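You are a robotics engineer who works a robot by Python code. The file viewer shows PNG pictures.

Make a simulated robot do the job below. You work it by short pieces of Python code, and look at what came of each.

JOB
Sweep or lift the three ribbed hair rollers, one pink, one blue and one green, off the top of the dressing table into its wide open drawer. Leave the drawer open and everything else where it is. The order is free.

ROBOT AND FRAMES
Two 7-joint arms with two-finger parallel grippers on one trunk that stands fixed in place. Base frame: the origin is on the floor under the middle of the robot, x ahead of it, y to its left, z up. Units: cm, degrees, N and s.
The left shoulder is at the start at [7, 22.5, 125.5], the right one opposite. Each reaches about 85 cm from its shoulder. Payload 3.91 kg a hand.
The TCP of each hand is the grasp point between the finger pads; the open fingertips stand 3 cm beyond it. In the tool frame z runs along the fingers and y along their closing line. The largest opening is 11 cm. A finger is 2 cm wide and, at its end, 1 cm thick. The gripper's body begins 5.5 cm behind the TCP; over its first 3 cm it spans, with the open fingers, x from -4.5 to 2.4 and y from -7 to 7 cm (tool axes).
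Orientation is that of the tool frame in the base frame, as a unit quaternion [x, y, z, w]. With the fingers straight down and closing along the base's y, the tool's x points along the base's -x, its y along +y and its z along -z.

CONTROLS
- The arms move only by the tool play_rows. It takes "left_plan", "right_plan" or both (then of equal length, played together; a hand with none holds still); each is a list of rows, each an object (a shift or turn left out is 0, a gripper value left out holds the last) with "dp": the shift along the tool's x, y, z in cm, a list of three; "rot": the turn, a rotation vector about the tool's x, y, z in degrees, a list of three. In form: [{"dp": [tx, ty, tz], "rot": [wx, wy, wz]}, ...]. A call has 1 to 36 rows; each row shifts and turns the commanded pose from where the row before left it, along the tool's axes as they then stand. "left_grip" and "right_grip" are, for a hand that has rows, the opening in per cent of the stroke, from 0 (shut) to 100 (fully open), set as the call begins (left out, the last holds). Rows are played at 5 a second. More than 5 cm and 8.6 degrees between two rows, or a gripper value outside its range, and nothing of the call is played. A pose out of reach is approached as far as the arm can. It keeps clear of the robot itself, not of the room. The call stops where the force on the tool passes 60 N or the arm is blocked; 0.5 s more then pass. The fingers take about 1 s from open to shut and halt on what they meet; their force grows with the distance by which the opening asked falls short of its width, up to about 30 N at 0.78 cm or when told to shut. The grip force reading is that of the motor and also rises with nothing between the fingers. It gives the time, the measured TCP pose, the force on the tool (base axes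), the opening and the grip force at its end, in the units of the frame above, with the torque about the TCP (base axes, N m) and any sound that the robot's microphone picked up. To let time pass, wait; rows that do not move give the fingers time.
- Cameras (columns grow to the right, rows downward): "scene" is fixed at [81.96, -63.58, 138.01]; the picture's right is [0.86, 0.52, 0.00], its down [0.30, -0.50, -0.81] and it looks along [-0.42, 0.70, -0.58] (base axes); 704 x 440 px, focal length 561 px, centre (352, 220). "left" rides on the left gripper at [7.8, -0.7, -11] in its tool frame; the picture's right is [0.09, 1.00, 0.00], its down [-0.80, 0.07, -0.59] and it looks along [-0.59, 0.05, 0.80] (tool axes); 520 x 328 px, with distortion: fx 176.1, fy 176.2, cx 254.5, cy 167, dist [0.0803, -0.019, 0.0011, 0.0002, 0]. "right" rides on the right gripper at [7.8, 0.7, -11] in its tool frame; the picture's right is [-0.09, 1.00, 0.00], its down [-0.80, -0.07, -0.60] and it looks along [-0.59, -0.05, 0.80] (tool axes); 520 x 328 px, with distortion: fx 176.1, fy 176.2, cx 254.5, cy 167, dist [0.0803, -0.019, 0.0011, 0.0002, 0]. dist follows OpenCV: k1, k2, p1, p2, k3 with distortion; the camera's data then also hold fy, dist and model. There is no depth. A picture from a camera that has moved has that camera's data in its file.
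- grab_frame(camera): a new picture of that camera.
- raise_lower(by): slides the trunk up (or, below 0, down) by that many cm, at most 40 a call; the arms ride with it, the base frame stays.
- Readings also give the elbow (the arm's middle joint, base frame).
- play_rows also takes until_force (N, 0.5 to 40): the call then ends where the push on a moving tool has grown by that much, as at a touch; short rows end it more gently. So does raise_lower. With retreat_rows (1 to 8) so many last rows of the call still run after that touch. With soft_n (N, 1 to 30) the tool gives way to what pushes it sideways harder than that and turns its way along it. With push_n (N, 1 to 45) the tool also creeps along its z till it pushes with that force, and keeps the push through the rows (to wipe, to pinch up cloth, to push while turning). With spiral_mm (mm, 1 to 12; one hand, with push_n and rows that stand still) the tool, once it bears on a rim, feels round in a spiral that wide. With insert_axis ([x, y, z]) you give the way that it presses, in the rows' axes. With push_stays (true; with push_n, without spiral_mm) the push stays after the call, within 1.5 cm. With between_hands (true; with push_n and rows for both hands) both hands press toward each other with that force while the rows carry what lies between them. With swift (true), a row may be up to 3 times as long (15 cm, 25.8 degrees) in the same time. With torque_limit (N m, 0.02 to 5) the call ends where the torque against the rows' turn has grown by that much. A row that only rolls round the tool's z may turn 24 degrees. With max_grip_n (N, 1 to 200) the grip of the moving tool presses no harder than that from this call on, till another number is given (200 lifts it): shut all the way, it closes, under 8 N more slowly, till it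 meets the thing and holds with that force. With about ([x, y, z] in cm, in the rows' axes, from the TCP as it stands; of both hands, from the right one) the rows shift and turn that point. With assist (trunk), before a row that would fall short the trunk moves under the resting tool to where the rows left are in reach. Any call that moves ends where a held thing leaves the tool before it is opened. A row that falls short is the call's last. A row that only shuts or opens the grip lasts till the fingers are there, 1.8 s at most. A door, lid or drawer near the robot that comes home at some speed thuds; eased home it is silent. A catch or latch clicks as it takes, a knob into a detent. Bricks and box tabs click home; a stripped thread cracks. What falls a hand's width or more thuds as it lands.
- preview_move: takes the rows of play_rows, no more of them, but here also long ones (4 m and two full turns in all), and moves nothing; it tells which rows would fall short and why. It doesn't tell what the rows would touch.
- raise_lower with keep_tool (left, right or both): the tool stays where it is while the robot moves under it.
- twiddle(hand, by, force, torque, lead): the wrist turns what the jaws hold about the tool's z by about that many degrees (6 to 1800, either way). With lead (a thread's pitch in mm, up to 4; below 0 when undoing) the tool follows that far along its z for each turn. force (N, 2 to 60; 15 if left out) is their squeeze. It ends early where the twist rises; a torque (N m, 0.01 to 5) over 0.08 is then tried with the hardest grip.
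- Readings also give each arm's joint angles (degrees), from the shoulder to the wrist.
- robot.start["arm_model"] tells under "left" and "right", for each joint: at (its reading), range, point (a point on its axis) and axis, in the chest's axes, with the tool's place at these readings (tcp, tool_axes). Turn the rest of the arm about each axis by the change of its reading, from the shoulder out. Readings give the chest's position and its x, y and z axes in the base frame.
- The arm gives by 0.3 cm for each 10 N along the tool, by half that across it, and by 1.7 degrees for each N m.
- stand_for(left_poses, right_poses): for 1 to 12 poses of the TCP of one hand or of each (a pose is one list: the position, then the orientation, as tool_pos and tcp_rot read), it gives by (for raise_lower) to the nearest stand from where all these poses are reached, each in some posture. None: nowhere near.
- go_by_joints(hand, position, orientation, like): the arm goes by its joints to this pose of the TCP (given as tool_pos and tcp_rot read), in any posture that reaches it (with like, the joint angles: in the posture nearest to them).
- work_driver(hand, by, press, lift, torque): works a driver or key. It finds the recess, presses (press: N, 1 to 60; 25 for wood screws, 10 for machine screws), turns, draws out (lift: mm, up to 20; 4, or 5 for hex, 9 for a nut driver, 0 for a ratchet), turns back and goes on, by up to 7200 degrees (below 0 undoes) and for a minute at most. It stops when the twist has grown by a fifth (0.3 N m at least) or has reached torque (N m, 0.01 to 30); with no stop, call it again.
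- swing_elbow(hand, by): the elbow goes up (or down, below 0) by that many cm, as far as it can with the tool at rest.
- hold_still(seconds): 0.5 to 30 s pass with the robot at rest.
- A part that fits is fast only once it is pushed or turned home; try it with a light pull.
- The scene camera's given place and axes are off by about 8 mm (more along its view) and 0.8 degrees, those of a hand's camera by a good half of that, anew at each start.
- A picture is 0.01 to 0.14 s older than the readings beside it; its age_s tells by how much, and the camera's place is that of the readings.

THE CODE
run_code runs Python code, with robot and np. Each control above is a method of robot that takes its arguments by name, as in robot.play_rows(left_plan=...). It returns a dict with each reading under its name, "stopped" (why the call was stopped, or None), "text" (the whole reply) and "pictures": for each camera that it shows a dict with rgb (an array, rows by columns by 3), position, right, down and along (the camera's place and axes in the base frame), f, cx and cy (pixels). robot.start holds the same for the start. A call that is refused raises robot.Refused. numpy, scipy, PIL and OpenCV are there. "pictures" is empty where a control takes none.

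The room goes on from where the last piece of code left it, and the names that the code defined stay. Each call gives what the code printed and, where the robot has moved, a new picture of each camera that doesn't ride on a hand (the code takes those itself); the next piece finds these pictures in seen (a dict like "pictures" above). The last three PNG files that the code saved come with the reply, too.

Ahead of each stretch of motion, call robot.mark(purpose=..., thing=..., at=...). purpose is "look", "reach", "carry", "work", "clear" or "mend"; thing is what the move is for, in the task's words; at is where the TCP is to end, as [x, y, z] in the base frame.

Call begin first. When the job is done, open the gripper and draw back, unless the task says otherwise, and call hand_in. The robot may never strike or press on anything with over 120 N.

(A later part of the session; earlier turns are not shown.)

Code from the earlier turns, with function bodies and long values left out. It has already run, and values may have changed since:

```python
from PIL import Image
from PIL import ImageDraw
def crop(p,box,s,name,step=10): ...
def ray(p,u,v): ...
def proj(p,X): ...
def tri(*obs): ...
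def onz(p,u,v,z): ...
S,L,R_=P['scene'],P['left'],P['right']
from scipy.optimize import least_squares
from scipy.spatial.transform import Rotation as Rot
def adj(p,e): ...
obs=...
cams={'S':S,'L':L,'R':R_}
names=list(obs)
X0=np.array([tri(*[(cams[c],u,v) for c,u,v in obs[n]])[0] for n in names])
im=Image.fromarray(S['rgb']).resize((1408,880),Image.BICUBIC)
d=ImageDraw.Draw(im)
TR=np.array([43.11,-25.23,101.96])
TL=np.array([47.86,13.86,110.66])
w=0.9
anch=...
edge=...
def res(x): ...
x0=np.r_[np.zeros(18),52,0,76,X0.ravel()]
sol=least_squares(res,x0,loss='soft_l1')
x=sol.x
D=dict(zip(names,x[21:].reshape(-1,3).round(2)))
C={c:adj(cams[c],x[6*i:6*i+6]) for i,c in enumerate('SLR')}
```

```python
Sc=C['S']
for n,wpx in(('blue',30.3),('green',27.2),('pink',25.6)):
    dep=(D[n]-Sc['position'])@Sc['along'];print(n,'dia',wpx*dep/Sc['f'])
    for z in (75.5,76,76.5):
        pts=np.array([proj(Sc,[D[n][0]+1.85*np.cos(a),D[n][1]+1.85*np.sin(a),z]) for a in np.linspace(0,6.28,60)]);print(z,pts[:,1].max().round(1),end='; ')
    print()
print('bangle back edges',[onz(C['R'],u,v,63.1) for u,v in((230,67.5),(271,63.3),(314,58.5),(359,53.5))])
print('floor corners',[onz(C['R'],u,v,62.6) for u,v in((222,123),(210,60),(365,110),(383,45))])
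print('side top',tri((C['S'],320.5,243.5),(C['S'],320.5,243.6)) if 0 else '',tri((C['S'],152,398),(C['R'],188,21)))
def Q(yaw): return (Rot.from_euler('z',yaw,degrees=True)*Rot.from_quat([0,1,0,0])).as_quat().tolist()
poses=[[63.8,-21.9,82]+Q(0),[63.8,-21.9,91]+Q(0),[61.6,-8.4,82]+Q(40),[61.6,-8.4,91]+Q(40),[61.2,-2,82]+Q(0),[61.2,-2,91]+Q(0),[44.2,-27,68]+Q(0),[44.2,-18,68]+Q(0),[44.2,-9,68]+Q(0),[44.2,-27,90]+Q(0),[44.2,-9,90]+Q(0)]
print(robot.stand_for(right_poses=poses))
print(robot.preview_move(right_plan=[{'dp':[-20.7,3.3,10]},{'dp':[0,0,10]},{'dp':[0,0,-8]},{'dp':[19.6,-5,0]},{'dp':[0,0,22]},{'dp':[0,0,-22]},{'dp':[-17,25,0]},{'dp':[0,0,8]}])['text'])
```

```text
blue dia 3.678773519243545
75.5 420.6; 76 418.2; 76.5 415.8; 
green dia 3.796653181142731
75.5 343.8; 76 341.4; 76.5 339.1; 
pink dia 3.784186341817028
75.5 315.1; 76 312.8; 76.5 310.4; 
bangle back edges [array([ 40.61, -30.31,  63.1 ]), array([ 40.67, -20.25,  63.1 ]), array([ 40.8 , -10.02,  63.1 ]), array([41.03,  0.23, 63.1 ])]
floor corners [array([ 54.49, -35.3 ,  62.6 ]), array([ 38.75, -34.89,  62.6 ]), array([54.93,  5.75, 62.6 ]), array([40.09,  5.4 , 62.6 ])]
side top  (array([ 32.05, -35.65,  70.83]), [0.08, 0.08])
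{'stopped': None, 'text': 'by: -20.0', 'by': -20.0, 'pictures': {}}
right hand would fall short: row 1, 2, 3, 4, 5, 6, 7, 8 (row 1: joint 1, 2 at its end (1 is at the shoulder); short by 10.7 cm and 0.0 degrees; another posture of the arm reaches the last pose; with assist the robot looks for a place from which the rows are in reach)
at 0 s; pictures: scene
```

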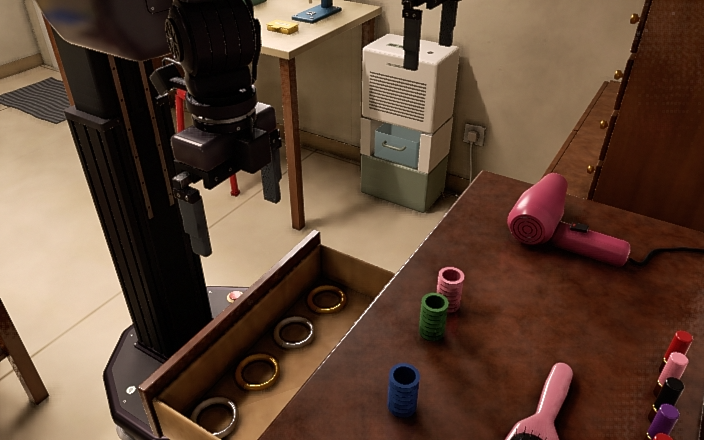

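```python
AM=robot.start['arm_model']; CH=np.array(robot.start['chest position']); CA=np.array(robot.start['chest axes']).T
def fk(h,q,dz=0):
    m=AM[h];Rm=np.eye(3);t=np.zeros(3);pts=[];axs=[]
    for i in range(7):
        a=np.array(m['axis'][i]);a/=np.linalg.norm(a);p=np.array(m['point'][i])
        pts.append(Rm@p+t);axs.append(Rm@a)
        Ri=Rot.from_rotvec(a*np.radians(q[i]-m['at'][i])).as_matrix()
        t=Rm@(p-Ri@p)+t;Rm=Rm@Ri
    pos=Rm@np.array(m['tcp'])+t;Rt=Rm@np.array(m['tool_axes']).T
    o=CH+[0,0,dz]
    return CA@pos+o,CA@Rt,np.array(pts)@CA.T+o,np.array(axs)@CA.T
print(fk('right',AM['right']['at'])[:2],fk('left',AM['left']['at'])[0])
def ik(h,q0,pos,quat,dz=0,it=60,mar=2):
    q=np.array(q0,float);lo,hi=np.array(AM[h]['range']).T;lo=lo+mar;hi=hi-mar;Rd=Rot.from_quat(quat).as_matrix()
    for _ in range(it):
        p,Rt,pts,axs=fk(h,q,dz)
        e=np.r_[np.array(pos)-p,20*Rot.from_matrix(Rd@Rt.T).as_rotvec()]
        if np.linalg.norm(e)<0.02:break
        J=np.r_[np.cross(axs,p-pts).T,20*axs.T]
        free=np.ones(7,bool)
        for k in range(4):
            Jf=J*free;dq=np.degrees(Jf.T@np.linalg.solve(Jf@Jf.T+1.0*np.eye(6),e))
            bad=((q<=lo)&(dq<0))|((q>=hi)&(dq>0))
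            if not bad.any():break
            free&=~bad
        dq*=min(1,10/np.abs(dq).max());q=np.clip(q+dq,lo,hi)
    return q,np.linalg.norm(e)
way=[(63.8,-21.9,90,0),(63.8,-21.9,82,0),(63.8,-21.9,87,0),(44.2,-27,87,0),(44.2,-27,68.5,0),(44.2,-27,88,0),(61.6,-8.4,88,40),(61.6,-8.4,82,40),(61.6,-8.4,88,40),(44.2,-18,87,0),(44.2,-18,68.5,0),(44.2,-18,88,0),(61.2,-2,88,0),(61.2,-2,82,0),(61.2,-2,87,0),(44.2,-9,87,0),(44.2,-9,68.5,0),(44.2,-9,90,0)]
def sim(h,dz,way,q0=None,verbose=False):
    q=np.array(AM[h]['at'] if q0 is None else q0);p=fk(h,q,dz)[0];cur=np.r_[p,0];errs=[]
    for w_ in way:
        w_=np.array(w_,float);n=int(np.linalg.norm((w_-cur)[:3])/4)+1
        for s in np.linspace(0,1,n+1)[1:]:
            t=cur+(w_-cur)*s;q,e=ik(h,q,t[:3],Q(t[3]),dz,it=25)
        cur=w_;errs.append(round(e,1))
        if verbose:print(w_,q.round(0),fk(h,q,dz)[2][3].round(0),round(e,2))
    return errs
for dz in(0,-10,-15,-20,-25,-30):
    for h in('right','left'):print(dz,h,[float(a) for a in sim(h,dz,way)])
```

```text
(array([ 42.670051, -25.196875, 102.15419 ]), array([[-1.00002940e+00,  7.97540000e-04,  3.09988000e-03],
       [ 8.03600000e-04,  1.00000018e+00, -1.01440000e-04],
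       [-3.09970000e-03, -1.02460000e-04, -1.00002982e+00]])) [ 47.333957  13.927801 110.954813]
0 right [8.9, 13.2, 10.3, 0.0, 14.4, 0.0, 14.2, 17.3, 14.2, 3.2, 17.0, 2.7, 17.2, 20.2, 17.7, 7.7, 20.6, 6.3]
0 left [11.3, 12.3, 13.5, 6.2, 8.5, 6.2, 1.3, 2.2, 1.2, 1.0, 2.7, 1.9, 0.0, 0.0, 0.0, 0.0, 0.0, 0.0]
-10 right [5.8, 8.1, 6.4, 0.0, 5.5, 0.0, 10.3, 12.3, 10.3, 0.0, 8.7, 0.0, 13.3, 15.5, 13.6, 3.8, 13.0, 3.0]
-10 left [9.4, 11.1, 10.1, 6.5, 6.6, 6.3, 2.6, 2.8, 2.6, 0.7, 1.2, 2.4, 0.0, 0.0, 0.0, 2.3, 0.0, 3.8]
-15 right [5.1, 6.4, 5.4, 0.0, 1.8, 0.0, 9.3, 10.6, 9.3, 0.0, 5.2, 0.0, 12.2, 13.6, 12.4, 2.7, 9.7, 2.2]
-15 left [8.8, 10.1, 9.1, 6.7, 6.5, 5.9, 2.9, 2.6, 2.9, 0.6, 1.3, 0.6, 0.0, 0.0, 0.0, 0.8, 0.0, 1.0]
-20 right [5.5, 5.4, 5.0, 0.0, 0.0, 0.0, 8.7, 9.4, 8.7, 0.0, 2.4, 0.0, 11.6, 12.4, 11.7, 2.1, 7.0, 2.0]
-20 left [8.9, 9.1, 8.8, 6.9, 6.5, 6.0, 3.5, 2.8, 3.5, 0.7, 1.0, 0.8, 0.0, 0.0, 0.0, 1.0, 0.0, 0.9]
-25 right [5.3, 6.6, 5.1, 0.0, 0.0, 0.0, 9.7, 8.8, 8.7, 0.0, 0.2, 0.0, 13.5, 11.7, 11.4, 2.1, 4.9, 2.4]
-25 left [9.1, 8.8, 9.0, 6.1, 6.2, 6.2, 4.2, 3.4, 4.2, 0.9, 0.8, 1.0, 0.1, 0.0, 0.0, 0.7, 0.0, 0.4]
-30 right [6.2, 5.1, 5.6, 0.0, 0.0, 0.0, 9.3, 10.0, 9.3, 0.0, 0.0, 0.0, 12.7, 13.8, 12.8, 2.6, 3.4, 3.1]
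-30 left [9.6, 9.0, 9.3, 6.4, 6.0, 6.5, 4.7, 4.0, 4.7, 1.3, 0.7, 1.4, 1.0, 0.0, 0.8, 0.1, 0.5, 0.0]
at 0 s; pictures: none, as the robot has not moved
```

```python
import time
rng=np.random.default_rng(0)
def sols(h,pos,quat,dz,n=60):
    lo,hi=np.array(AM[h]['range']).T;out=[]
    for _ in range(n):
        q,e=ik(h,rng.uniform(lo,hi),pos,quat,dz,it=60)
        if e<0.05: out.append(q)
    return out
t=time.time()
for h in('right','left'):
  for dz in(-20,):
    print(h,dz)
    so=sols(h,[63.8,-21.9,88],Q(0),dz,50)
    for q in sorted(so,key=lambda q:q[0]):print(q.round(0),fk(h,q,dz)[2][3].round(0))
print(time.time()-t)
```

```text
right -20
code8:27: RuntimeWarning: divide by zero encountered in scalar divide
  dq*=min(1,10/np.abs(dq).max());q=np.clip(q+dq,lo,hi)
[ 111.   14. -127.   46.  -82.   36.  118.] [ 35. -28. 115.]
[ 111.   14. -127.   46.  -82.   36.  118.] [ 35. -28. 115.]
[ 111.   14. -127.   46.  -82.   36.  118.] [ 35. -28. 115.]
[ 111.   14. -127.   46.  -82.   36.  119.] [ 35. -28. 115.]
[ 111.   14. -127.   46.  -82.   36.  119.] [ 35. -28. 115.]
[ 111.  -15.  127.   46.   82.   36. -117.] [ 35. -16. 115.]
[ 117.  -13.  141.   54.   69.   47. -128.] [ 34. -17. 118.]
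[ 119.   11. -144.   56.  -65.   49.  132.] [ 34. -27. 118.]
[ 119.  -12.  145.   56.   64.   49. -131.] [ 34. -17. 118.]
[ 119.  -12.  145.   56.   64.   49. -131.] [ 34. -17. 118.]
[ 119.   11. -145.   56.  -64.   50.  133.] [ 34. -27. 118.]
left -20
2.8654208183288574
at 0 s; pictures: none, as the robot has not moved
```

```python
import warnings;warnings.filterwarnings('ignore')
for h in('right','left'):
  for dz in(0,-5,-10,-15):
    for pos in([63.8,-21.9,82],[61.2,-2,82],[44.2,-18,68.5]):
      so=sols(h,pos,Q(0),dz,24)
      print(h,dz,pos,len(so))
      seenq=[]
      for q in sorted(so,key=lambda q:q[0]):
        if any(np.abs(q-s).max()<30 for s in seenq):continue
        seenq.append(q);print('    ',q.round(0),fk(h,q,dz)[2][3].round(0))
```

```text
right 0 [63.8, -21.9, 82] 13
     [ 40.  -1.  -1.  48.  11. -88.  -9.] [ 28. -22. 104.]
     [ 42.   2.   1.  46. -24. -87.  22.] [ 28. -24. 104.]
     [ 46.  -6.   0.  39.  43. -84. -39.] [ 30. -19. 106.]
     [ 67.  -8.  42.   9.  68. -45. -72.] [ 35. -19. 115.]
     [  75.   -3.  119.   12.   68.   24. -108.] [ 36. -23. 117.]
     [  76.    3. -119.   15.  -67.   24.  111.] [ 36. -22. 117.]
right 0 [61.2, -2, 82] 6
     [ 42. -14. -15.  43.   1. -87.  20.] [ 28. -15. 105.]
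     [ 46. -21. -11.  33.  40. -81. -16.] [ 28. -11. 108.]
     [  75.  -20. -144.   14.  -57.   41.  143.] [ 33. -11. 117.]
right 0 [44.2, -18, 68.5] 12
     [  1.  -2.  -7.  79.  10. -80.  -3.] [  9. -21.  96.]
     [ 10. -21.   9.  71.  62. -65. -66.] [ 14. -12.  98.]
     [ 12.  15. -18.  72. -59. -69.  72.] [ 15. -30.  97.]
     [ 28.  28. -50.  69. -66. -46. 101.] [ 21. -35. 102.]
     [ 46.  33. -82.  71. -60. -28. 118.] [ 26. -37. 108.]
     [  65.   29. -114.   74.  -49.  -11.  135.] [ 31. -36. 113.]
right -5 [63.8, -21.9, 82] 13
     [ 40.  -0.   1.  56.  -9. -97.   8.] [ 28. -22.  99.]
     [ 42.  -2.  -6.  53.  32. -96. -26.] [ 29. -21. 100.]
     [ 49.   4.   5.  42. -59. -91.  53.] [ 31. -25. 102.]
     [ 76.  11. -77.  20. -80. -14.  96.] [ 36. -26. 114.]
     [  82.   12. -108.   30.  -73.   12.  111.] [ 36. -27. 116.]
     [  90.  -13.  133.   42.   59.   30. -128.] [ 37. -17. 119.]
right -5 [61.2, -2, 82] 7
     [ 41. -14. -15.  52.  -5. -95.  25.] [ 28. -15. 100.]
     [ 48. -21. -16.  38.  54. -89. -28.] [ 29. -11. 103.]
     [ 75. -14. -53.   4. -74. -40.  97.] [ 35. -14. 114.]
     [ 78. -20. 116.   7.  74.  27. -83.] [ 35. -14. 114.]
     [  80.  -18. -119.   12.  -74.   23.  126.] [ 34. -12. 114.]
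right -5 [44.2, -18, 68.5] 11
     [ -1.   0.  -5.  89.  -9. -88.  14.] [  9. -22.  90.]
     [  5.  -5. -14.  82.  61. -86. -47.] [ 12. -20.  91.]
     [  6.   4.  -0.  82. -63. -86.  63.] [ 12. -24.  91.]
     [ 11. -18.   1.  76.  82. -72. -79.] [ 14. -13.  93.]
     [ 20.  21. -26.  76. -82. -62. 101.] [ 18. -33.  95.]
     [ 38.  34. -62.  79. -74. -38. 118.] [ 24. -38. 101.]
right -10 [63.8, -21.9, 82] 9
     [  41.   -1.    0.   62.   -2. -104.    2.] [ 28. -22.  94.]
     [ 84.  16. -94.  34. -82.   2. 108.] [ 36. -29. 112.]
     [  85.  -17.   95.   34.   82.    3. -108.] [ 36. -16. 113.]
right -10 [61.2, -2, 82] 9
     [  42.  -14.  -13.   58.   -9. -102.   28.] [ 28. -15.  95.]
     [ 55. -21. -22.  35.  71. -97. -41.] [ 31. -11. 101.]
     [ 84. -11. -98.  21. -82.   5. 123.] [ 36. -15. 112.]
right -10 [44.2, -18, 68.5] 6
     [  0.   2. -13.  97.  22. -97.  -8.] [  9. -23.  86.]
     [  4.   5. -21.  93.  52. -98. -30.] [ 11. -25.  86.]
     [   7.   -9.   13.   89.  -71. -101.   58.] [ 12. -18.  86.]
     [  12.    9.  -31.   86.   82. -104.  -52.] [ 15. -26.  87.]
     [ 55.  40. -80.  88. -75. -26. 133.] [ 27. -40. 102.]
right -15 [63.8, -21.9, 82] 8
     [  44.   -0.   -2.   66.    3. -110.   -2.] [ 29. -22.  90.]
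     [  93.   17. -107.   41.  -82.   14.  115.] [ 36. -29. 112.]
     [  93.  -18.  107.   41.   82.   14. -114.] [ 36. -15. 112.]
     [ 106.  -15.  140.   55.   59.   38. -134.] [ 36. -16. 117.]
right -15 [61.2, -2, 82] 7
     [  45.  -14.  -17.   62.    6. -109.   16.] [ 29. -14.  91.]
     [  93.   -8. -108.   33.  -82.   17.  131.] [ 36. -17. 111.]
right -15 [44.2, -18, 68.5] 8
     [   0.    1.   -8.  104.    4. -104.    4.] [  9. -23.  81.]
     [  11.   15.  -32.   99.   63. -111.  -31.] [ 14. -29.  82.]
     [ 67.  42. -89.  96. -77. -18. 141.] [ 29. -41. 101.]
     [  92.   36. -124.  100.  -57.   -3.  152.] [ 32. -39. 110.]
left 0 [63.8, -21.9, 82] 0
left 0 [61.2, -2, 82] 9
     [ 46. -18. -17.  34.  -1. -83.  25.] [ 29.  13. 107.]
     [ 53. -15. -19.  25. -32. -77.  55.] [ 31.  14. 110.]
left 0 [44.2, -18, 68.5] 0
left -5 [63.8, -21.9, 82] 0
left -5 [61.2, -2, 82] 9
     [ 45. -19. -18.  44.  12. -92.  14.] [ 28.  12. 102.]
     [ 72. -17. -32.   4. -61. -60.  84.] [ 35.  13. 113.]
     [ 76. -20. 143.   4.  61.  54. -96.] [ 34.  14. 112.]
left -5 [44.2, -18, 68.5] 0
left -10 [63.8, -21.9, 82] 0
left -10 [61.2, -2, 82] 7
     [  45.  -18.  -18.   52.    6. -100.   20.] [29. 13. 97.]
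     [  88.  -21. -133.   21.  -70.   38.  140.] [ 34.  10. 113.]
left -10 [44.2, -18, 68.5] 0
left -15 [63.8, -21.9, 82] 0
left -15 [61.2, -2, 82] 9
     [  48.  -18.  -19.   56.    9. -106.   17.] [29. 13. 93.]
     [  55.  -21.    2.   44.  -54. -107.   69.] [31. 12. 96.]
     [  57.  -21.  -30.   40.   60. -106.  -26.] [31. 11. 97.]
     [ 88. -21. 135.   5.  81.  45. -79.] [ 35.  13. 108.]
     [  92.  -21. -125.   18.  -79.   34.  132.] [ 34.  10. 110.]
left -15 [44.2, -18, 68.5] 0
at 0 s; pictures: none, as the robot has not moved
```

```python
qd,e=ik('right',[40,0,0,50,0,-90,0],[63.8,-21.9,90],Q(0));print(qd,e)
sim('right',0,way,q0=qd,verbose=True)
q0=np.array(AM['right']['at'])
for goal in([60,-21.9,96],[63.8,-21.9,92]):
    qg,e=ik('right',[40,0,0,50,0,-90,0],goal,Q(0));print(goal,qg.round(0),e)
    for s in np.linspace(0,1,11):
        p,Rt,pts,_=fk('right',q0+(qg-q0)*s);print(round(s,1),p.round(0),Rt[:,2].round(2),'elbow',pts[3].round(0),'wrist',pts[5].round(0))
crop(R_,(0,100,220,328),5,'a.png',20)
crop(L,(0,80,160,328),4,'b.png',20)
print('box',tri((C['R'],155,174),(C['L'],4,107)),[onz(C['R'],u,v,z) for u,v,z in((112,177,76),(103,187,82),(62,143,75.8),(93,225,82))])
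print('back edge',onz(C['R'],420,236,75.8),onz(C['L'],60,204,75.8))
```

```text
[  40.71658343   -0.37564432   -0.49271359   60.31644214    0.23011566
 -101.03175678    0.38965677] 0.0002519890743952852
[ 63.8 -21.9  90.    0. ] [  41.   -0.   -0.   60.    0. -101.    0.] [ 28. -22. 104.] 0.0
[ 63.8 -21.9  82.    0. ] [ 40.  -0.  -0.  49.   0. -89.   0.] [ 28. -22. 104.] 0.0
[ 63.8 -21.9  87.    0. ] [ 40.  -0.  -0.  57.   0. -97.   0.] [ 28. -22. 104.] 0.0
[ 44.2 -27.   87.    0. ] [   2.   -0.    8.  108.   -2. -110.   -6.] [ 10. -23.  96.] 0.0
[ 44.2 -27.   68.5   0. ] [  1.   0.   7.  80.  -1. -80.  -6.] [  9. -23.  96.] 0.0
[ 44.2 -27.   88.    0. ] [   2.   -0.    8.  109.   -2. -112.   -6.] [ 10. -23.  96.] 0.0
[61.6 -8.4 88.  40. ] [ 39.  -9.  -9.  59. -11. -99. -16.] [ 27. -17. 104.] 0.0
[61.6 -8.4 82.  40. ] [ 39.  -8. -10.  50. -11. -89. -16.] [ 27. -18. 104.] 0.0
[61.6 -8.4 88.  40. ] [ 39.  -9.  -9.  59. -11. -99. -16.] [ 27. -17. 104.] 0.0
[ 44.2 -18.   87.    0. ] [   2.    0.   -7.  108.    1. -110.    6.] [ 10. -22.  96.] 0.0
[ 44.2 -18.   68.5   0. ] [  1.  -0.  -7.  80.   1. -80.   6.] [  9. -22.  96.] 0.0
[ 44.2 -18.   88.    0. ] [   2.    0.   -7.  109.    1. -112.    6.] [ 10. -22.  96.] 0.0
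[61.2 -2.  88.   0. ] [ 41. -14. -16.  53.   4. -96.  17.] [ 27. -15. 105.] 0.0
[61.2 -2.  82.   0. ] [ 42. -15. -15.  43.   4. -87.  17.] [ 28. -14. 105.] 0.0
[61.2 -2.  87.   0. ] [ 41. -14. -16.  52.   4. -95.  17.] [ 27. -15. 105.] 0.0
[44.2 -9.  87.   0. ] [   6.   -1.  -22.  104.    5. -110.   17.] [ 12. -21.  96.] 0.0
[44.2 -9.  68.5  0. ] [  4.  -2. -20.  75.   4. -80.  16.] [ 11. -21.  96.] 0.0
[44.2 -9.  90.   0. ] [   6.   -2.  -20.  107.    0. -113.   20.] [ 12. -21.  96.] 0.41
[60, -21.9, 96] [  36.   -0.   -0.   78.   -0. -113.    1.] 0.2591725864487185
0.0 [ 43. -25. 102.] [ 0. -0. -1.] elbow [ 23. -43. 141.] wrist [ 43. -25. 121.]
0.1 [ 51. -30. 107.] [ 0.38  0.07 -0.92] elbow [ 18. -47. 139.] wrist [ 44. -32. 124.]
0.2 [ 57. -38. 112.] [ 0.68  0.02 -0.74] elbow [ 13. -51. 134.] wrist [ 44. -38. 126.]
0.3 [ 59. -47. 116.] [ 0.83 -0.14 -0.53] elbow [ 10. -52. 128.] wrist [ 43. -44. 126.]
0.4 [ 59. -55. 116.] [ 0.85 -0.35 -0.4 ] elbow [  8. -52. 121.] wrist [ 43. -48. 124.]
0.5 [ 58. -60. 113.] [ 0.75 -0.53 -0.39] elbow [  8. -50. 115.] wrist [ 43. -50. 120.]
0.6 [ 57. -61. 107.] [ 0.6  -0.62 -0.5 ] elbow [ 10. -47. 109.] wrist [ 45. -50. 116.]
0.7 [ 57. -58. 100.] [ 0.45 -0.59 -0.67] elbow [ 14. -42. 104.] wrist [ 48. -46. 113.]
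0.8 [ 58. -49.  95.] [ 0.31 -0.44 -0.84] elbow [ 18. -36. 101.] wrist [ 53. -40. 111.]
0.9 [ 60. -36.  93.] [ 0.17 -0.22 -0.96] elbow [ 22. -29. 101.] wrist [ 57. -32. 111.]
1.0 [ 60. -22.  96.] [ 0.01  0.   -1.  ] elbow [ 26. -22. 102.] wrist [ 60. -22. 115.]
[63.8, -21.9, 92] [  41.   -0.   -0.   62.    0. -104.    0.] 0.0014581119375553318
0.0 [ 43. -25. 102.] [ 0. -0. -1.] elbow [ 23. -43. 141.] wrist [ 43. -25. 121.]
0.1 [ 52. -31. 108.] [ 0.39  0.08 -0.92] elbow [ 18. -47. 139.] wrist [ 44. -32. 125.]
0.2 [ 58. -40. 114.] [ 0.69  0.01 -0.72] elbow [ 13. -51. 134.] wrist [ 45. -40. 127.]
0.3 [ 60. -50. 117.] [ 0.84 -0.16 -0.52] elbow [ 10. -52. 128.] wrist [ 44. -47. 127.]
0.4 [ 59. -59. 117.] [ 0.84 -0.37 -0.39] elbow [  8. -52. 121.] wrist [ 43. -52. 125.]
0.5 [ 58. -65. 113.] [ 0.74 -0.55 -0.4 ] elbow [  9. -50. 115.] wrist [ 44. -55. 120.]
0.6 [ 57. -66. 105.] [ 0.59 -0.62 -0.52] elbow [ 11. -47. 109.] wrist [ 46. -54. 115.]
0.7 [ 58. -61.  97.] [ 0.44 -0.57 -0.7 ] elbow [ 15. -42. 104.] wrist [ 50. -51. 110.]
0.8 [ 61. -51.  91.] [ 0.3  -0.41 -0.86] elbow [ 20. -36. 102.] wrist [ 55. -44. 108.]
0.9 [ 63. -38.  89.] [ 0.16 -0.19 -0.97] elbow [ 25. -29. 102.] wrist [ 60. -34. 108.]
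1.0 [ 64. -22.  92.] [ 0.  0. -1.] elbow [ 28. -22. 104.] wrist [ 64. -22. 111.]
box (array([ 65.37, -56.89,  69.02]), [1.04, 1.04]) [array([ 61.39, -63.38,  76.  ]), array([ 59.68, -60.51,  82.  ]), array([ 51.12, -68.59,  75.8 ]), array([ 72.17, -70.41,  82.  ])]
back edge [97.02 27.73 75.8 ] [ 96.44 -52.24  75.8 ]
at 0 s; pictures: a.png, b.png
```

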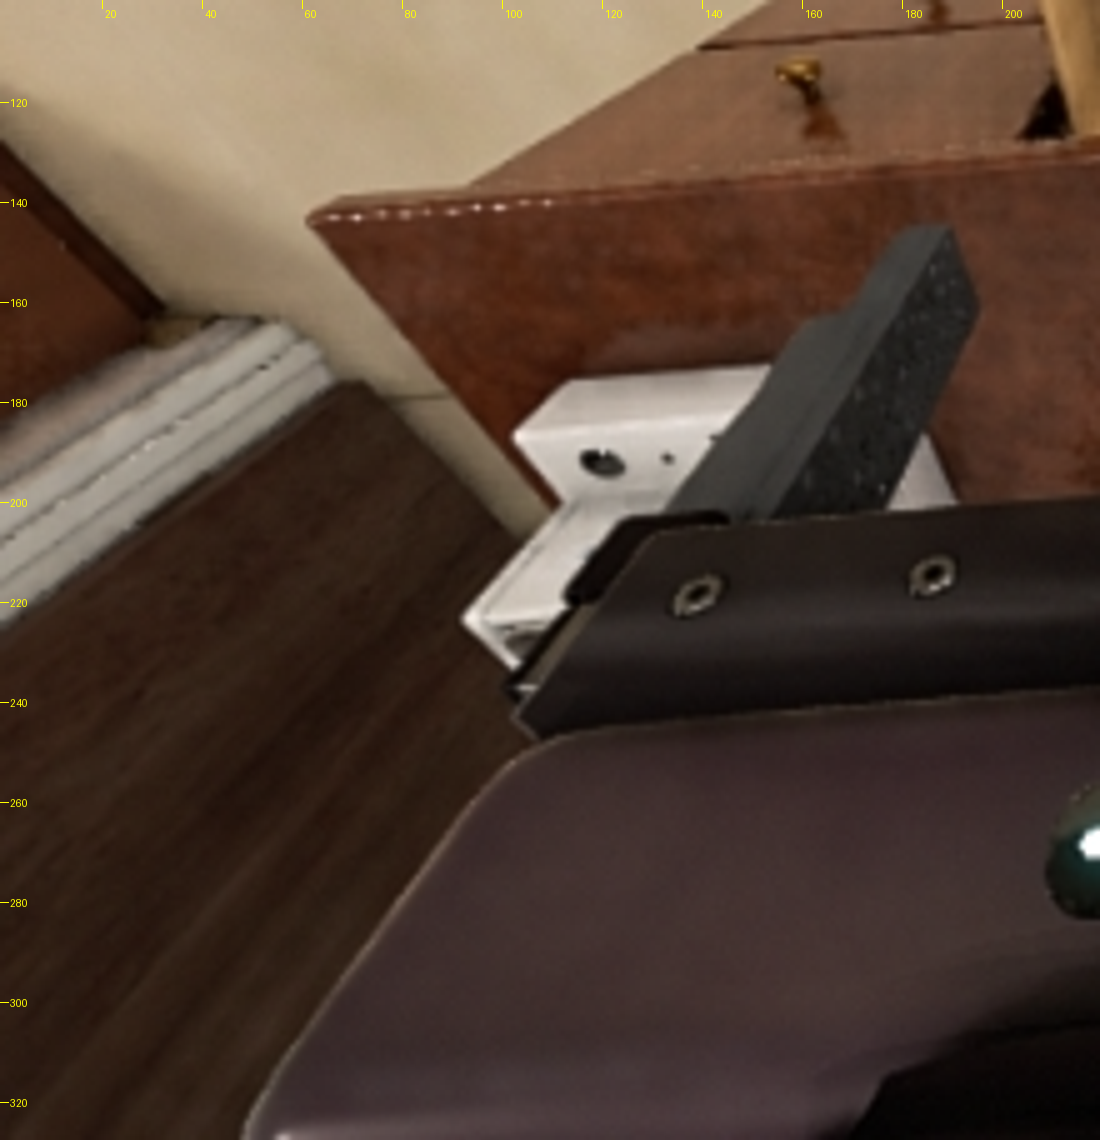

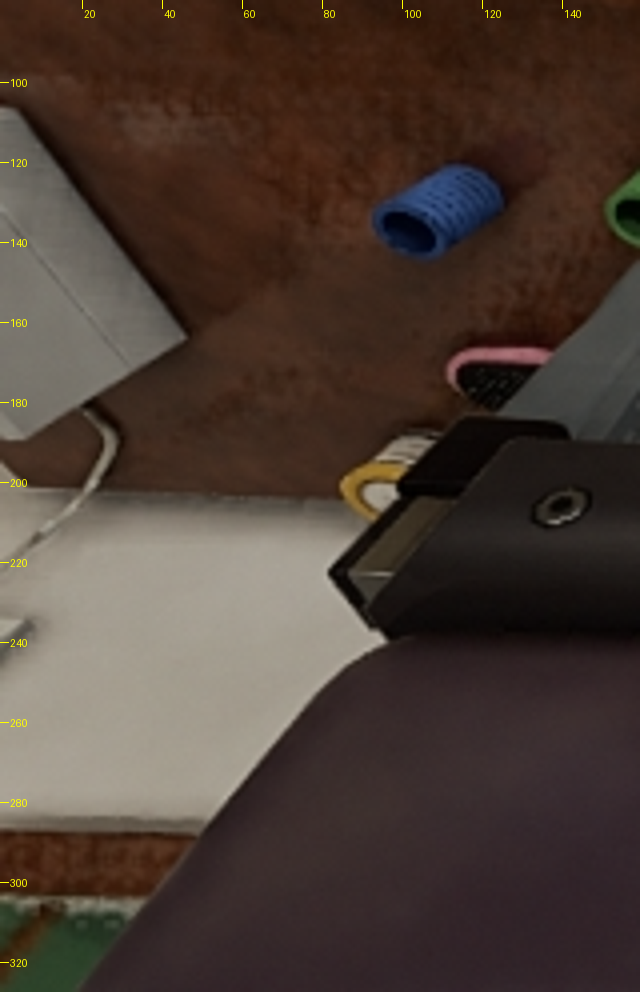

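```python
def QP(yaw,pitch=0): return (Rot.from_euler('z',yaw,degrees=True)*Rot.from_euler('y',-pitch,degrees=True)*Rot.from_quat([0,1,0,0])).as_quat().tolist()
goal=[60,-21.9,98]
qg,e=ik('right',[40,0,0,50,0,-90,0],goal,QP(0,12));print(qg.round(0),e,Rot.from_quat(QP(0,12)).as_matrix()[:,2])
print('appliance left side',onz(C['L'],4,107,75.8),onz(C['L'],46,164,75.8))
robot.mark(purpose='reach',thing='blue hair roller',at=[63.8,-21.9,82])
try:
    r=robot.go_by_joints(hand='right',position=goal,orientation=QP(0,12),like=[float(a) for a in qg]);print(r['text'])
except robot.Refused as ex: print('refused',ex)
```

```text
[  30.   -0.   -1.   90.    0. -108.    1.] 0.0038922841630437185 [ 0.20791169  0.         -0.9781476 ]
appliance left side [ 61.25 -46.74  75.8 ] [ 78.37 -46.89  75.8 ]
refused it found no way there; nothing moved
at 0 s; pictures: scene
```

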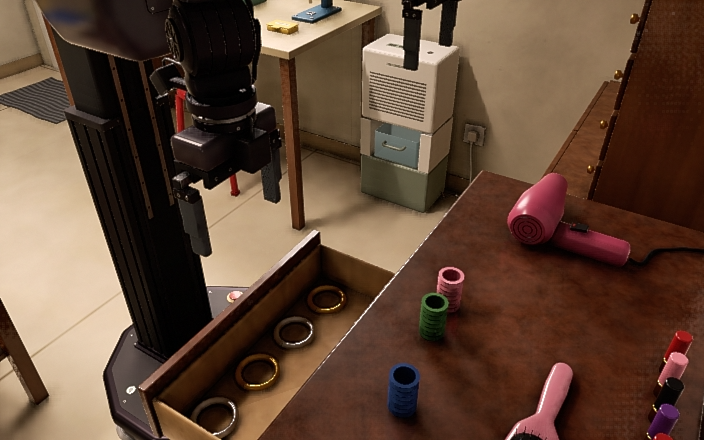

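```python
from scipy.optimize import minimize
lo,hi=np.array(AM['right']['range']).T
m=AM['right'];AX=np.array(m['axis']);AX/=np.linalg.norm(AX,axis=1)[:,None];PT=np.array(m['point'])
def fkv(qs):
    n=len(qs);Rm=np.tile(np.eye(3),(n,1,1));t=np.zeros((n,3))
    for i in range(7):
        Ri=Rot.from_rotvec(np.radians(qs[:,i]-m['at'][i])[:,None]*AX[i]).as_matrix()
        t=np.einsum('nij,nj->ni',Rm,PT[i]-Ri@PT[i])+t;Rm=Rm@Ri
    return (Rm@np.array(m['tcp'])+t)@CA.T+CH, CA@Rm@np.array(m['tool_axes']).T
ss=np.linspace(0,1,21)
pre=np.array([63.8,-21.9,90]);Rpre=Rot.from_quat(Q(0)).as_matrix()
def stats(q):
    p,Rt=fkv(q0+(q-q0)*ss[:,None]);a,b=p[0],p[-1]
    u=np.clip((p-a)@(b-a)/((b-a)@(b-a)),0,1);dev=np.linalg.norm(p-(a+u[:,None]*(b-a)),axis=1).max()
    sink=min(a[2],b[2])-p[:,2].min()
    Lp=np.linalg.norm(np.diff(p,axis=0),axis=1).sum()+np.linalg.norm(pre-b)
    ang=np.degrees(Rot.from_matrix(Rt[-1].T@Rpre).magnitude())
    return dev,sink,Lp,ang,p,Rt
def cost(q,wq):
    dev,sink,Lp,ang,p,Rt=stats(q)
    pen=max(0,dev-16.5)**2+max(0,sink-2)**2+max(0,97-p[:,2].min())**2+max(0,38-p[:,0].min())**2
    return Lp+0.3*ang+wq*np.linalg.norm((q-qd)[[0,1,2,4,5]])+5*pen
for wq in(0.3,0.6,1.2,3):
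    best=None
    for k in range(6):
        qi=np.clip(qd+rng.normal(0,25,7),lo+8,hi-8)
        s=minimize(cost,qi,args=(wq,),method='L-BFGS-B',bounds=list(zip(lo+8,hi-8)),options={'maxiter':150})
        if best is None or s.fun<best.fun:best=s
    dev,sink,Lp,ang,p,Rt=stats(best.x)
    print(wq,best.x.round(0),'dev',round(dev,1),'sink',round(sink,1),'L',round(Lp),'ang',round(ang),'end',p[-1].round(0),Rt[-1][:,2].round(2),'elbow',fk('right',best.x)[2][3].round(0));print(p[::2].round(0).tolist())
```

```text
0.3 [-15.  16.   0. 136.  -9. -72.  20.] dev 7.2 sink 0.1 L 36 ang 49 end [ 47. -24. 100.] [ 0.75 -0.07 -0.66] elbow [  1. -31.  97.]
[[43.0, -25.0, 102.0], [45.0, -27.0, 102.0], [46.0, -28.0, 101.0], [48.0, -29.0, 101.0], [49.0, -30.0, 101.0], [50.0, -31.0, 101.0], [50.0, -31.0, 101.0], [50.0, -31.0, 101.0], [49.0, -29.0, 100.0], [48.0, -27.0, 100.0], [47.0, -24.0, 100.0]]
0.6 [ -0.  10.  -4. 132.  -8. -91.  16.] dev 13.1 sink 0.0 L 48 ang 41 end [ 49. -23. 104.] [ 0.65 -0.1  -0.75] elbow [  9. -28.  96.]
[[43.0, -25.0, 102.0], [46.0, -28.0, 103.0], [49.0, -30.0, 103.0], [51.0, -32.0, 104.0], [52.0, -34.0, 104.0], [53.0, -35.0, 105.0], [53.0, -35.0, 104.0], [52.0, -34.0, 104.0], [51.0, -32.0, 103.0], [50.0, -28.0, 103.0], [49.0, -23.0, 104.0]]
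1.2 [  18.    6.   -2.  126.   -5. -100.    7.] dev 16.6 sink 0.0 L 64 ang 44 end [ 54. -24. 112.] [ 0.69 -0.1  -0.72] elbow [ 18. -26.  98.]
[[43.0, -25.0, 102.0], [47.0, -28.0, 104.0], [51.0, -31.0, 107.0], [54.0, -34.0, 109.0], [56.0, -37.0, 111.0], [56.0, -39.0, 112.0], [56.0, -40.0, 112.0], [56.0, -39.0, 112.0], [56.0, -36.0, 111.0], [55.0, -31.0, 111.0], [54.0, -24.0, 112.0]]
3 [  41.   -0.   -0.  131.    0. -101.   -0.] dev 16.7 sink 0.0 L 96 ang 71 end [ 53. -22. 133.] [ 0.95  0.01 -0.33] elbow [ 28. -22. 104.]
[[43.0, -25.0, 102.0], [48.0, -28.0, 106.0], [52.0, -30.0, 110.0], [55.0, -33.0, 115.0], [57.0, -35.0, 120.0], [57.0, -37.0, 123.0], [57.0, -38.0, 126.0], [57.0, -37.0, 127.0], [56.0, -34.0, 129.0], [55.0, -29.0, 130.0], [53.0, -22.0, 133.0]]
at 0 s; pictures: none, as the robot has not moved
```

```python
goal=[51,-23,100];gq=QP(0,38)
qg,e=ik('right',[-3,10,-2,128,-6,-86,8],goal,gq);print(qg.round(0),e)
dev,sink,Lp,ang,p,Rt=stats(qg);print(dev,sink,p[::2].round(0).tolist())
print([fk('right',q0+(qg-q0)*s)[2][3].round(0).tolist() for s in np.linspace(0,1,6)])
if dev<18 and sink<3:
    robot.mark(purpose='reach',thing='blue hair roller',at=[63.8,-21.9,82])
    try:
        r=robot.go_by_joints(hand='right',position=goal,orientation=gq,like=[float(a) for a in qg]);print(r['text'])
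    except robot.Refused as ex: print('refused',ex)
```

```text
[  0.  -2.   3. 126.  -6. -88.   2.] 7.853251569054346e-05
16.124070522886946 0.45493726414780156 [[43.0, -25.0, 102.0], [46.0, -28.0, 103.0], [50.0, -30.0, 104.0], [52.0, -33.0, 105.0], [53.0, -36.0, 106.0], [54.0, -38.0, 105.0], [54.0, -39.0, 104.0], [53.0, -38.0, 103.0], [52.0, -35.0, 101.0], [52.0, -30.0, 100.0], [51.0, -23.0, 100.0]]
[[23.0, -43.0, 141.0], [14.0, -51.0, 133.0], [7.0, -52.0, 121.0], [4.0, -47.0, 108.0], [5.0, -36.0, 99.0], [9.0, -21.0, 96.0]]
refused it found no way there; nothing moved
at 0 s; pictures: scene
```

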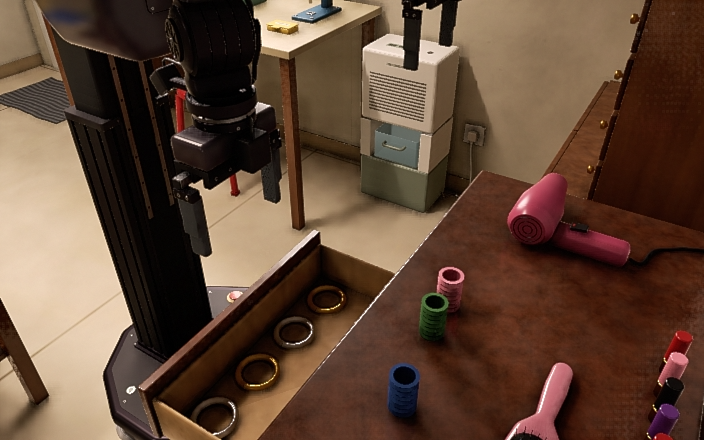

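```python
for ps in poses+[[44.2,-27,84]+Q(0),[44.2,-9,84]+Q(0),[61.2,-2,87]+Q(0),[51,-23,100]+QP(0,38),[60,-21.9,98]+QP(0,12),[40,-5,75]+Q(0),[40,0,80]+Q(0)]:
    so=sols('right',ps[:3],ps[3:],0,16)
    print(np.round(ps,2).tolist(),robot.stand_for(right_poses=[ps])['by'],sorted(set(int(round(q[5]/20)*20) for q in so)))
job=[[63.8,-21.9,82]+Q(0),[63.8,-21.9,88]+Q(0),[61.6,-8.4,82]+Q(40),[61.6,-8.4,87]+Q(40),[61.2,-2,82]+Q(0),[61.2,-2,87]+Q(0),[44.2,-27,68]+Q(0),[44.2,-18,68]+Q(0),[44.2,-9,68]+Q(0),[45,-27,83]+Q(0),[45,-9,83]+Q(0)]
print(robot.stand_for(right_poses=job))
```

```text
[63.8, -21.9, 82.0, 0.0, 1.0, 0.0, 0.0] -20.0 [-80, -40, 20]
[63.8, -21.9, 91.0, 0.0, 1.0, 0.0, 0.0] -10.0 [-100, 0, 20, 40]
[61.6, -8.4, 82.0, -0.34, 0.94, 0.0, 0.0] -20.0 [-80, 20, 40]
[61.6, -8.4, 91.0, -0.34, 0.94, 0.0, 0.0] -10.0 [-100]
[61.2, -2.0, 82.0, 0.0, 1.0, 0.0, 0.0] -20.0 [-80, -60, 40]
[61.2, -2.0, 91.0, 0.0, 1.0, 0.0, 0.0] -10.0 [-100, -80]
[44.2, -27.0, 68.0, 0.0, 1.0, 0.0, 0.0] -10.0 [-80, -60, -40, 0]
[44.2, -18.0, 68.0, 0.0, 1.0, 0.0, 0.0] -10.0 [-80, -60, -20, 0]
[44.2, -9.0, 68.0, 0.0, 1.0, 0.0, 0.0] -10.0 [-80, -60, -40]
[44.2, -27.0, 90.0, 0.0, 1.0, 0.0, 0.0] 0.0 [-20, 0]
[44.2, -9.0, 90.0, 0.0, 1.0, 0.0, 0.0] 0.0 [0]
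[44.2, -27.0, 84.0, 0.0, 1.0, 0.0, 0.0] 0.0 [-120, -100, 0]
[44.2, -9.0, 84.0, 0.0, 1.0, 0.0, 0.0] 0.0 [-100, -20]
[61.2, -2.0, 87.0, 0.0, 1.0, 0.0, 0.0] -20.0 [-100, -80, 20]
[51.0, -23.0, 100.0, 0.0, 0.95, 0.0, 0.33] 0.0 [-100, -80, -40]
[60.0, -21.9, 98.0, 0.0, 0.99, 0.0, 0.1] 0.0 [-120, -100, -20, 0, 20]
[40.0, -5.0, 75.0, 0.0, 1.0, 0.0, 0.0] 0.0 [-100, -80, -40, -20]
[40.0, 0.0, 80.0, 0.0, 1.0, 0.0, 0.0] 0.0 [-100, -20, 0]
{'stopped': None, 'text': 'by: -20.0', 'by': -20.0, 'pictures': {}}
at 0 s; pictures: scene
```

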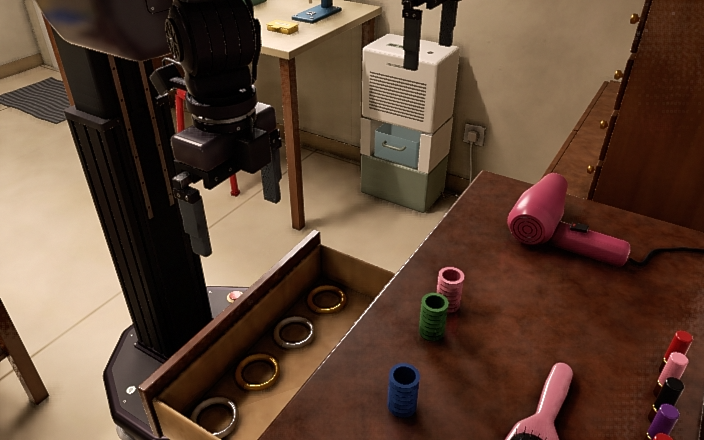

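```python
def RM(yaw,pitch=0): return Rot.from_quat(QP(yaw,pitch))
def rows_between(p0,R0,seq):
    out=[];p=np.array(p0,float);Rc=R0
    for pos,Rn in seq:
        pos=np.array(pos,float)
        out.append({'dp':Rc.inv().apply(pos-p).round(4).tolist(),'rot':np.degrees((Rc.inv()*Rn).as_rotvec()).round(4).tolist()});p,Rc=pos,Rn
    return out
def prev(h,dz,way):
    p0=(TR if h=='right' else TL)+[0,0,dz]
    rows=rows_between(p0,RM(0),[(w[:3],RM(w[3],w[4])) for w in way])
    return robot.preview_move(**{h+'_plan':rows})['text']
for dz in(-18,-20,-23):
  for ln in(15,20,25,30):
    wy=[(57,-21.9,85,0,ln),(63.8,-21.9,81.5,0,ln),(63.3,-21.9,84.5,0,ln),(47,-29,84,0,ln),(47,-29,68,0,ln),(45,-29,86,0,ln)]
    print('R',dz,ln,prev('right',dz,wy))
for dz in(-10,-20):
  for ln in(0,10,15,20):
    wy=[(59,0,88,-40,ln),(61.2,-2,81.5,-40,ln),(61,-2,84.5,-40,ln),(46,0,84,0,ln),(46,0,68,0,ln),(45,0,84,0,ln),(58,-7,87,-20,ln),(61.6,-8.4,81.5,-20,ln),(61.4,-8.4,84.5,-20,ln),(44.3,-7,84,0,ln),(44.3,-7,68,0,ln),(44,-5,88,0,ln)]
    print('L',dz,ln,prev('left',dz,wy))
```

```text
R -18 15 right hand would fall short: row 2, 3 (row 2: joint 1, 2 at its end (1 is at the shoulder); short by 3.1 cm and 0.0 degrees; another posture of the arm reaches the last pose; with assist the robot looks for a place from which the rows are in reach)
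R -18 20 right hand would fall short: row 2 (row 2: joint 1, 2 at its end (1 is at the shoulder); short by 1.5 cm and 0.0 degrees; another posture of the arm reaches the last pose; with assist the robot looks for a place from which the rows are in reach)
R -18 25 every row is in reach
R -18 30 every row is in reach
R -20 15 right hand would fall short: row 2, 3 (row 2: joint 1, 2 at its end (1 is at the shoulder); short by 2.5 cm and 0.0 degrees; another posture of the arm reaches the last pose; with assist the robot looks for a place from which the rows are in reach)
R -20 20 right hand would fall short: row 2 (row 2: joint 1, 2 at its end (1 is at the shoulder); short by 0.8 cm and 0.0 degrees; another posture of the arm reaches the last pose; with assist the robot looks for a place from which the rows are in reach)
R -20 25 every row is in reach
R -20 30 every row is in reach
R -23 15 right hand would fall short: row 2, 3 (row 2: joint 1, 2 at its end (1 is at the shoulder); short by 1.9 cm and 0.0 degrees; another posture of the arm reaches the last pose; with assist the robot looks for a place from which the rows are in reach)
R -23 20 every row is in reach
R -23 25 every row is in reach
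R -23 30 every row is in reach
L -10 0 left hand would fall short: row 8, 9 (row 8: the arm would meet the robot's body; short by 6.0 cm and 0.0 degrees; another posture of the arm reaches the last pose; with assist the robot looks for a place from which the rows are in reach)
L -10 10 left hand would fall short: row 10, 12 (row 10: joint 5, 7 at its end (1 is at the shoulder); short by 0.6 cm and 1.0 degrees; another posture of the arm reaches the last pose; with assist the robot looks for a place from which the rows are in reach)
L -10 15 left hand would fall short: row 6, 10, 12 (row 6: joint 5, 7 at its end (1 is at the shoulder); short by 1.1 cm and 0.0 degrees; another posture of the arm reaches the last pose; with assist the robot looks for a place from which the rows are in reach)
L -10 20 left hand would fall short: row 4, 6, 10, 11, 12 (row 4: joint 5, 7 at its end (1 is at the shoulder); short by 0.5 cm and 1.0 degrees; another posture of the arm reaches the last pose; with assist the robot looks for a place from which the rows are in reach)
L -20 0 left hand would fall short: row 8, 9, 12 (row 8: the arm would meet the robot's body; short by 6.8 cm and 0.0 degrees; another posture of the arm reaches the last pose; with assist the robot looks for a place from which the rows are in reach)
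L -20 10 left hand would fall short: row 4, 5, 6, 10, 11, 12 (row 4: joint 5, 7 at its end (1 is at the shoulder); short by 0.5 cm and 1.0 degrees; another posture of the arm reaches the last pose; with assist the robot looks for a place from which the rows are in reach)
L -20 15 left hand would fall short: row 4, 5, 6, 10, 11, 12 (row 4: joint 5, 7 at its end (1 is at the shoulder); short by 1.1 cm and 3.0 degrees; another posture of the arm reaches the last pose; with assist the robot looks for a place from which the rows are in reach)
L -20 20 left hand would fall short: row 4, 5, 6, 10, 11, 12 (row 4: joint 5, 7 at its end (1 is at the shoulder); short by 1.8 cm and 5.0 degrees; another posture of the arm reaches the last pose; with assist the robot looks for a place from which the rows are in reach)
at 0 s; pictures: scene
```

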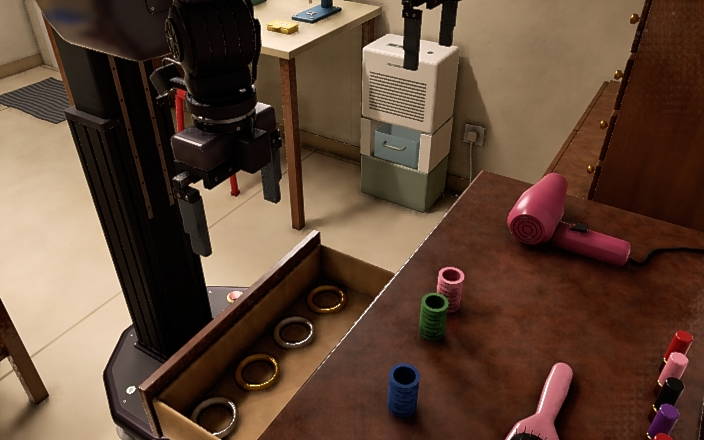

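```python
for dz in(-20,-21,-22):
  for ln in(22,24):
    wy=[(56,-21.9,85,0,ln),(63.1,-21.9,82.4,0,ln),(62.6,-21.9,85,0,ln),(47,-28.5,84,0,ln),(47,-28.5,68.5,0,ln),(43,-30,88,0,10)]
    print('R',dz,ln,prev('right',dz,wy)[:150])
for dz in(-21,):
  for ln in(10,12,15,18):
   for yp in(-25,-35):
    wy=[(58,1,88,-40,ln),(60.9,-1.7,82.4,-40,ln),(60.7,-1.5,85,-40,ln),(44.3,-1,83,yp,ln),(44.3,-1,68.5,yp,ln),(44.3,-1,80,yp,ln),(58,-6.5,87,yp,ln),(61.2,-8.2,82.4,yp,ln),(61,-8.1,85,yp,ln),(43.9,-9,83,yp,ln),(43.9,-9,68.5,yp,ln),(43.9,-8,80,yp,ln),(44,6,90,yp,ln)]
    print('L',dz,ln,yp,prev('left',dz,wy)[:170])
s=8;box=(130,30,230,130)
im=Image.fromarray((255*(S['rgb']/255.)**0.5).astype(np.uint8)).crop(box).resize((800,800),Image.BICUBIC);d=ImageDraw.Draw(im)
for tx,tz in((9.5,-9.7),(10.9,-11.6),(6.1,-12.3),(7.5,-14.1)):
    for ty in(-2.1,2.1):
        u,v=proj(C['S'],TR+[-tx,ty,-tz]);X,Y=(u-box[0]+.5)*s,(v-box[1]+.5)*s;d.ellipse([X-4,Y-4,X+4,Y+4],fill='lime' if ty<0 else 'cyan')
im.save('a.png')
```

```text
R -20 22 every row is in reach
R -20 24 every row is in reach
R -21 22 every row is in reach
R -21 24 every row is in reach
R -22 22 every row is in reach
R -22 24 every row is in reach
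L -21 10 -25 every row is in reach
L -21 10 -35 every row is in reach
L -21 12 -25 every row is in reach
L -21 12 -35 every row is in reach
L -21 15 -25 every row is in reach
L -21 15 -35 every row is in reach
L -21 18 -25 every row is in reach
L -21 18 -35 every row is in reach
at 0 s; pictures: scene, a.png
```

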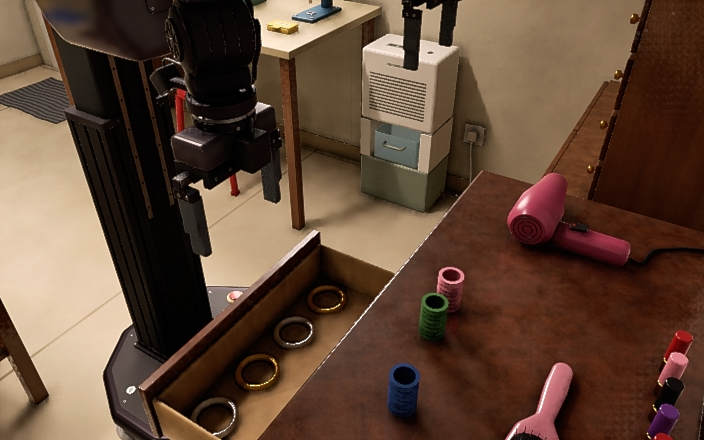

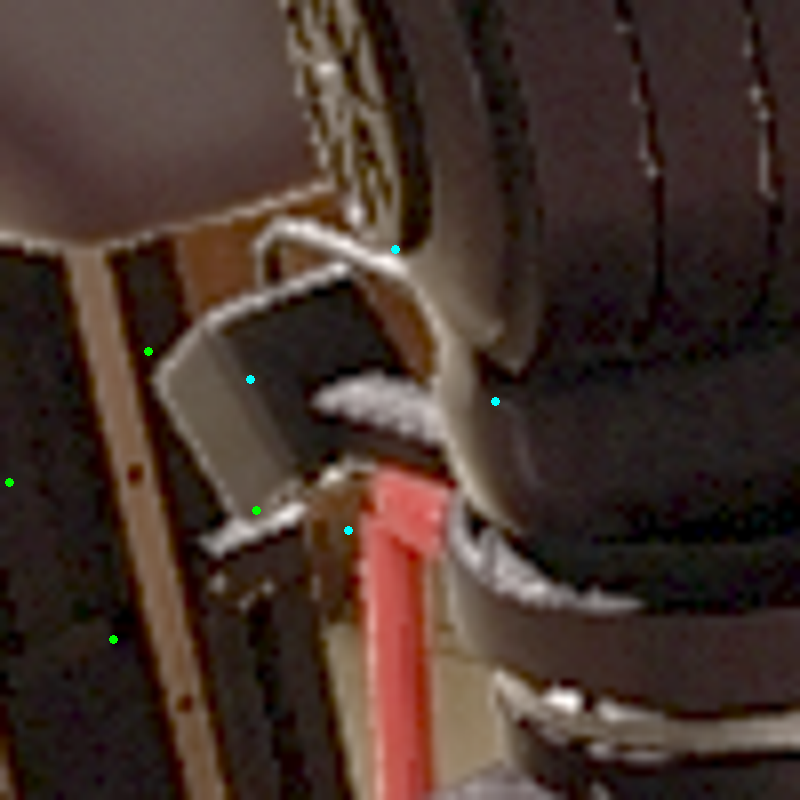

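```python
from scipy.interpolate import PchipInterpolator
from scipy.spatial.transform import Slerp
ST=dict(robot.start)
def upd(r):
    ST.update({k:v for k,v in r.items() if k not in('pictures','text')});return r
def pose(h): return np.array(ST[h+'_tool_pos'],float),Rot.from_quat(ST[h+'_tcp_rot'])
def path(h,way,v=3.2,w=6.0,start=None):
    p0,R0=start or pose(h)
    Ps=np.array([p0]+[np.array(a[0],float) for a in way]);Rs=Rot.concatenate([R0]+[a[1] for a in way])
    seg=[max(np.linalg.norm(Ps[i+1]-Ps[i])/v,np.degrees((Rs[i].inv()*Rs[i+1]).magnitude())/w,1e-3) for i in range(len(way))]
    T=np.r_[0,np.cumsum(seg)];n=int(np.ceil(T[-1]))+2
    wt=np.minimum(1,np.minimum(np.arange(1,n+1),np.arange(n,0,-1))/2.8);t=np.cumsum(wt)/wt.sum()*T[-1];t[-1]=T[-1]
    pp=PchipInterpolator(T,Ps)(t) if len(way)>1 else p0+(Ps[1]-p0)*(t/T[-1])[:,None]
    RR=Slerp(T,Rs)(np.clip(t,0,T[-1]))
    return rows_between(p0,R0,[(pp[i],RR[i]) for i in range(n)]),pp
def show(r,h):
    print('stopped',r['stopped'],'| t',r['time_s'],'| pos',r[h+'_tool_pos'],'rot',r[h+'_tcp_rot'],'F',r[h+'_force'],'gap',r[h+'_finger_gap'],'gf',r[h+'_grip_force'],'q',r[h+'_joint angles'],'chest',r['chest position'])
    for l in r['text'].split('\n'):
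        if not(l.startswith(('left_','right_','time_s','chest','trunk travel'))):print('  >',l)
def move(h,way,grip=None,v=3.2,extra=[],**kw):
    rows,pp=path(h,way,v);a={h+'_plan':rows+extra}
    if grip is not None:a[h+'_grip']=grip
    r=upd(robot.play_rows(**a,**kw));show(r,h);return r
# camera corrections in tool frame
R0_=RM(0);ECAM={'left':x[6:12].copy(),'right':x[12:18].copy()}
def cam(h):
    r=upd(robot.grab_frame(camera=h));p=r['pictures'][h]
    if h=='scene':return adj(p,x[:6])
    Rd=pose(h)[1]*R0_.inv();e=ECAM[h]
    return adj(p,np.r_[Rd.apply(e[:3]),Rd.apply(e[3:])])
def overlay(p,name,items,s=3,box=None):
    im=Image.fromarray(p['rgb']);box=box or (0,0,im.width,im.height);im=im.crop(box);im=im.resize((im.width*s,im.height*s),Image.BICUBIC);d=ImageDraw.Draw(im)
    for c,rad in items:
        for a in np.linspace(0,2*np.pi,24,endpoint=False):
            u,v=proj(p,np.array(c)+rad*np.array([np.cos(a),np.sin(a),0]));X,Y=(u-box[0]+.5)*s,(v-box[1]+.5)*s;d.ellipse([X-1.5,Y-1.5,X+1.5,Y+1.5],fill='yellow')
    im.save(name)
robot.mark(purpose='reach',thing='blue hair roller',at=[63.1,-21.9,82.4])
r=upd(robot.raise_lower(by=-20));show(r,'right')
if r['stopped'] is None:
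    r=move('right',[([58,-21.9,85.5],RM(0,23))],grip=62)
    R1=cam('right');overlay(R1,'a.png',[(D['blue'],1.87),(D['blue']-[0,0,6.1],1.87)])
```

```text
stopped None | t 3.0 | pos [42.98, -25.29, 81.95] rot [0.0, 1.0, 0.0, -0.001] F [-0.7, -0.1, 0.8] gap 11.01 gf 0.0 q [-41.0, 135.9, 33.6, 118.4, -58.8, 20.7, 153.1] chest [0.53, -0.02, 105.64]
stopped None | t 5.3 | pos [57.98, -21.81, 85.76] rot [0.0, 0.98, 0.0, 0.201] F [-0.4, -0.7, 0.9] gap 6.78 gf 0.1 q [-50.9, 142.5, 44.9, 102.3, -53.2, 5.1, 151.4] chest [0.57, 0.0, 105.6]
  > right joints allow a turn about the tool's z of: [20.0, -320.0]
at 5 s; pictures: scene, a.png
```

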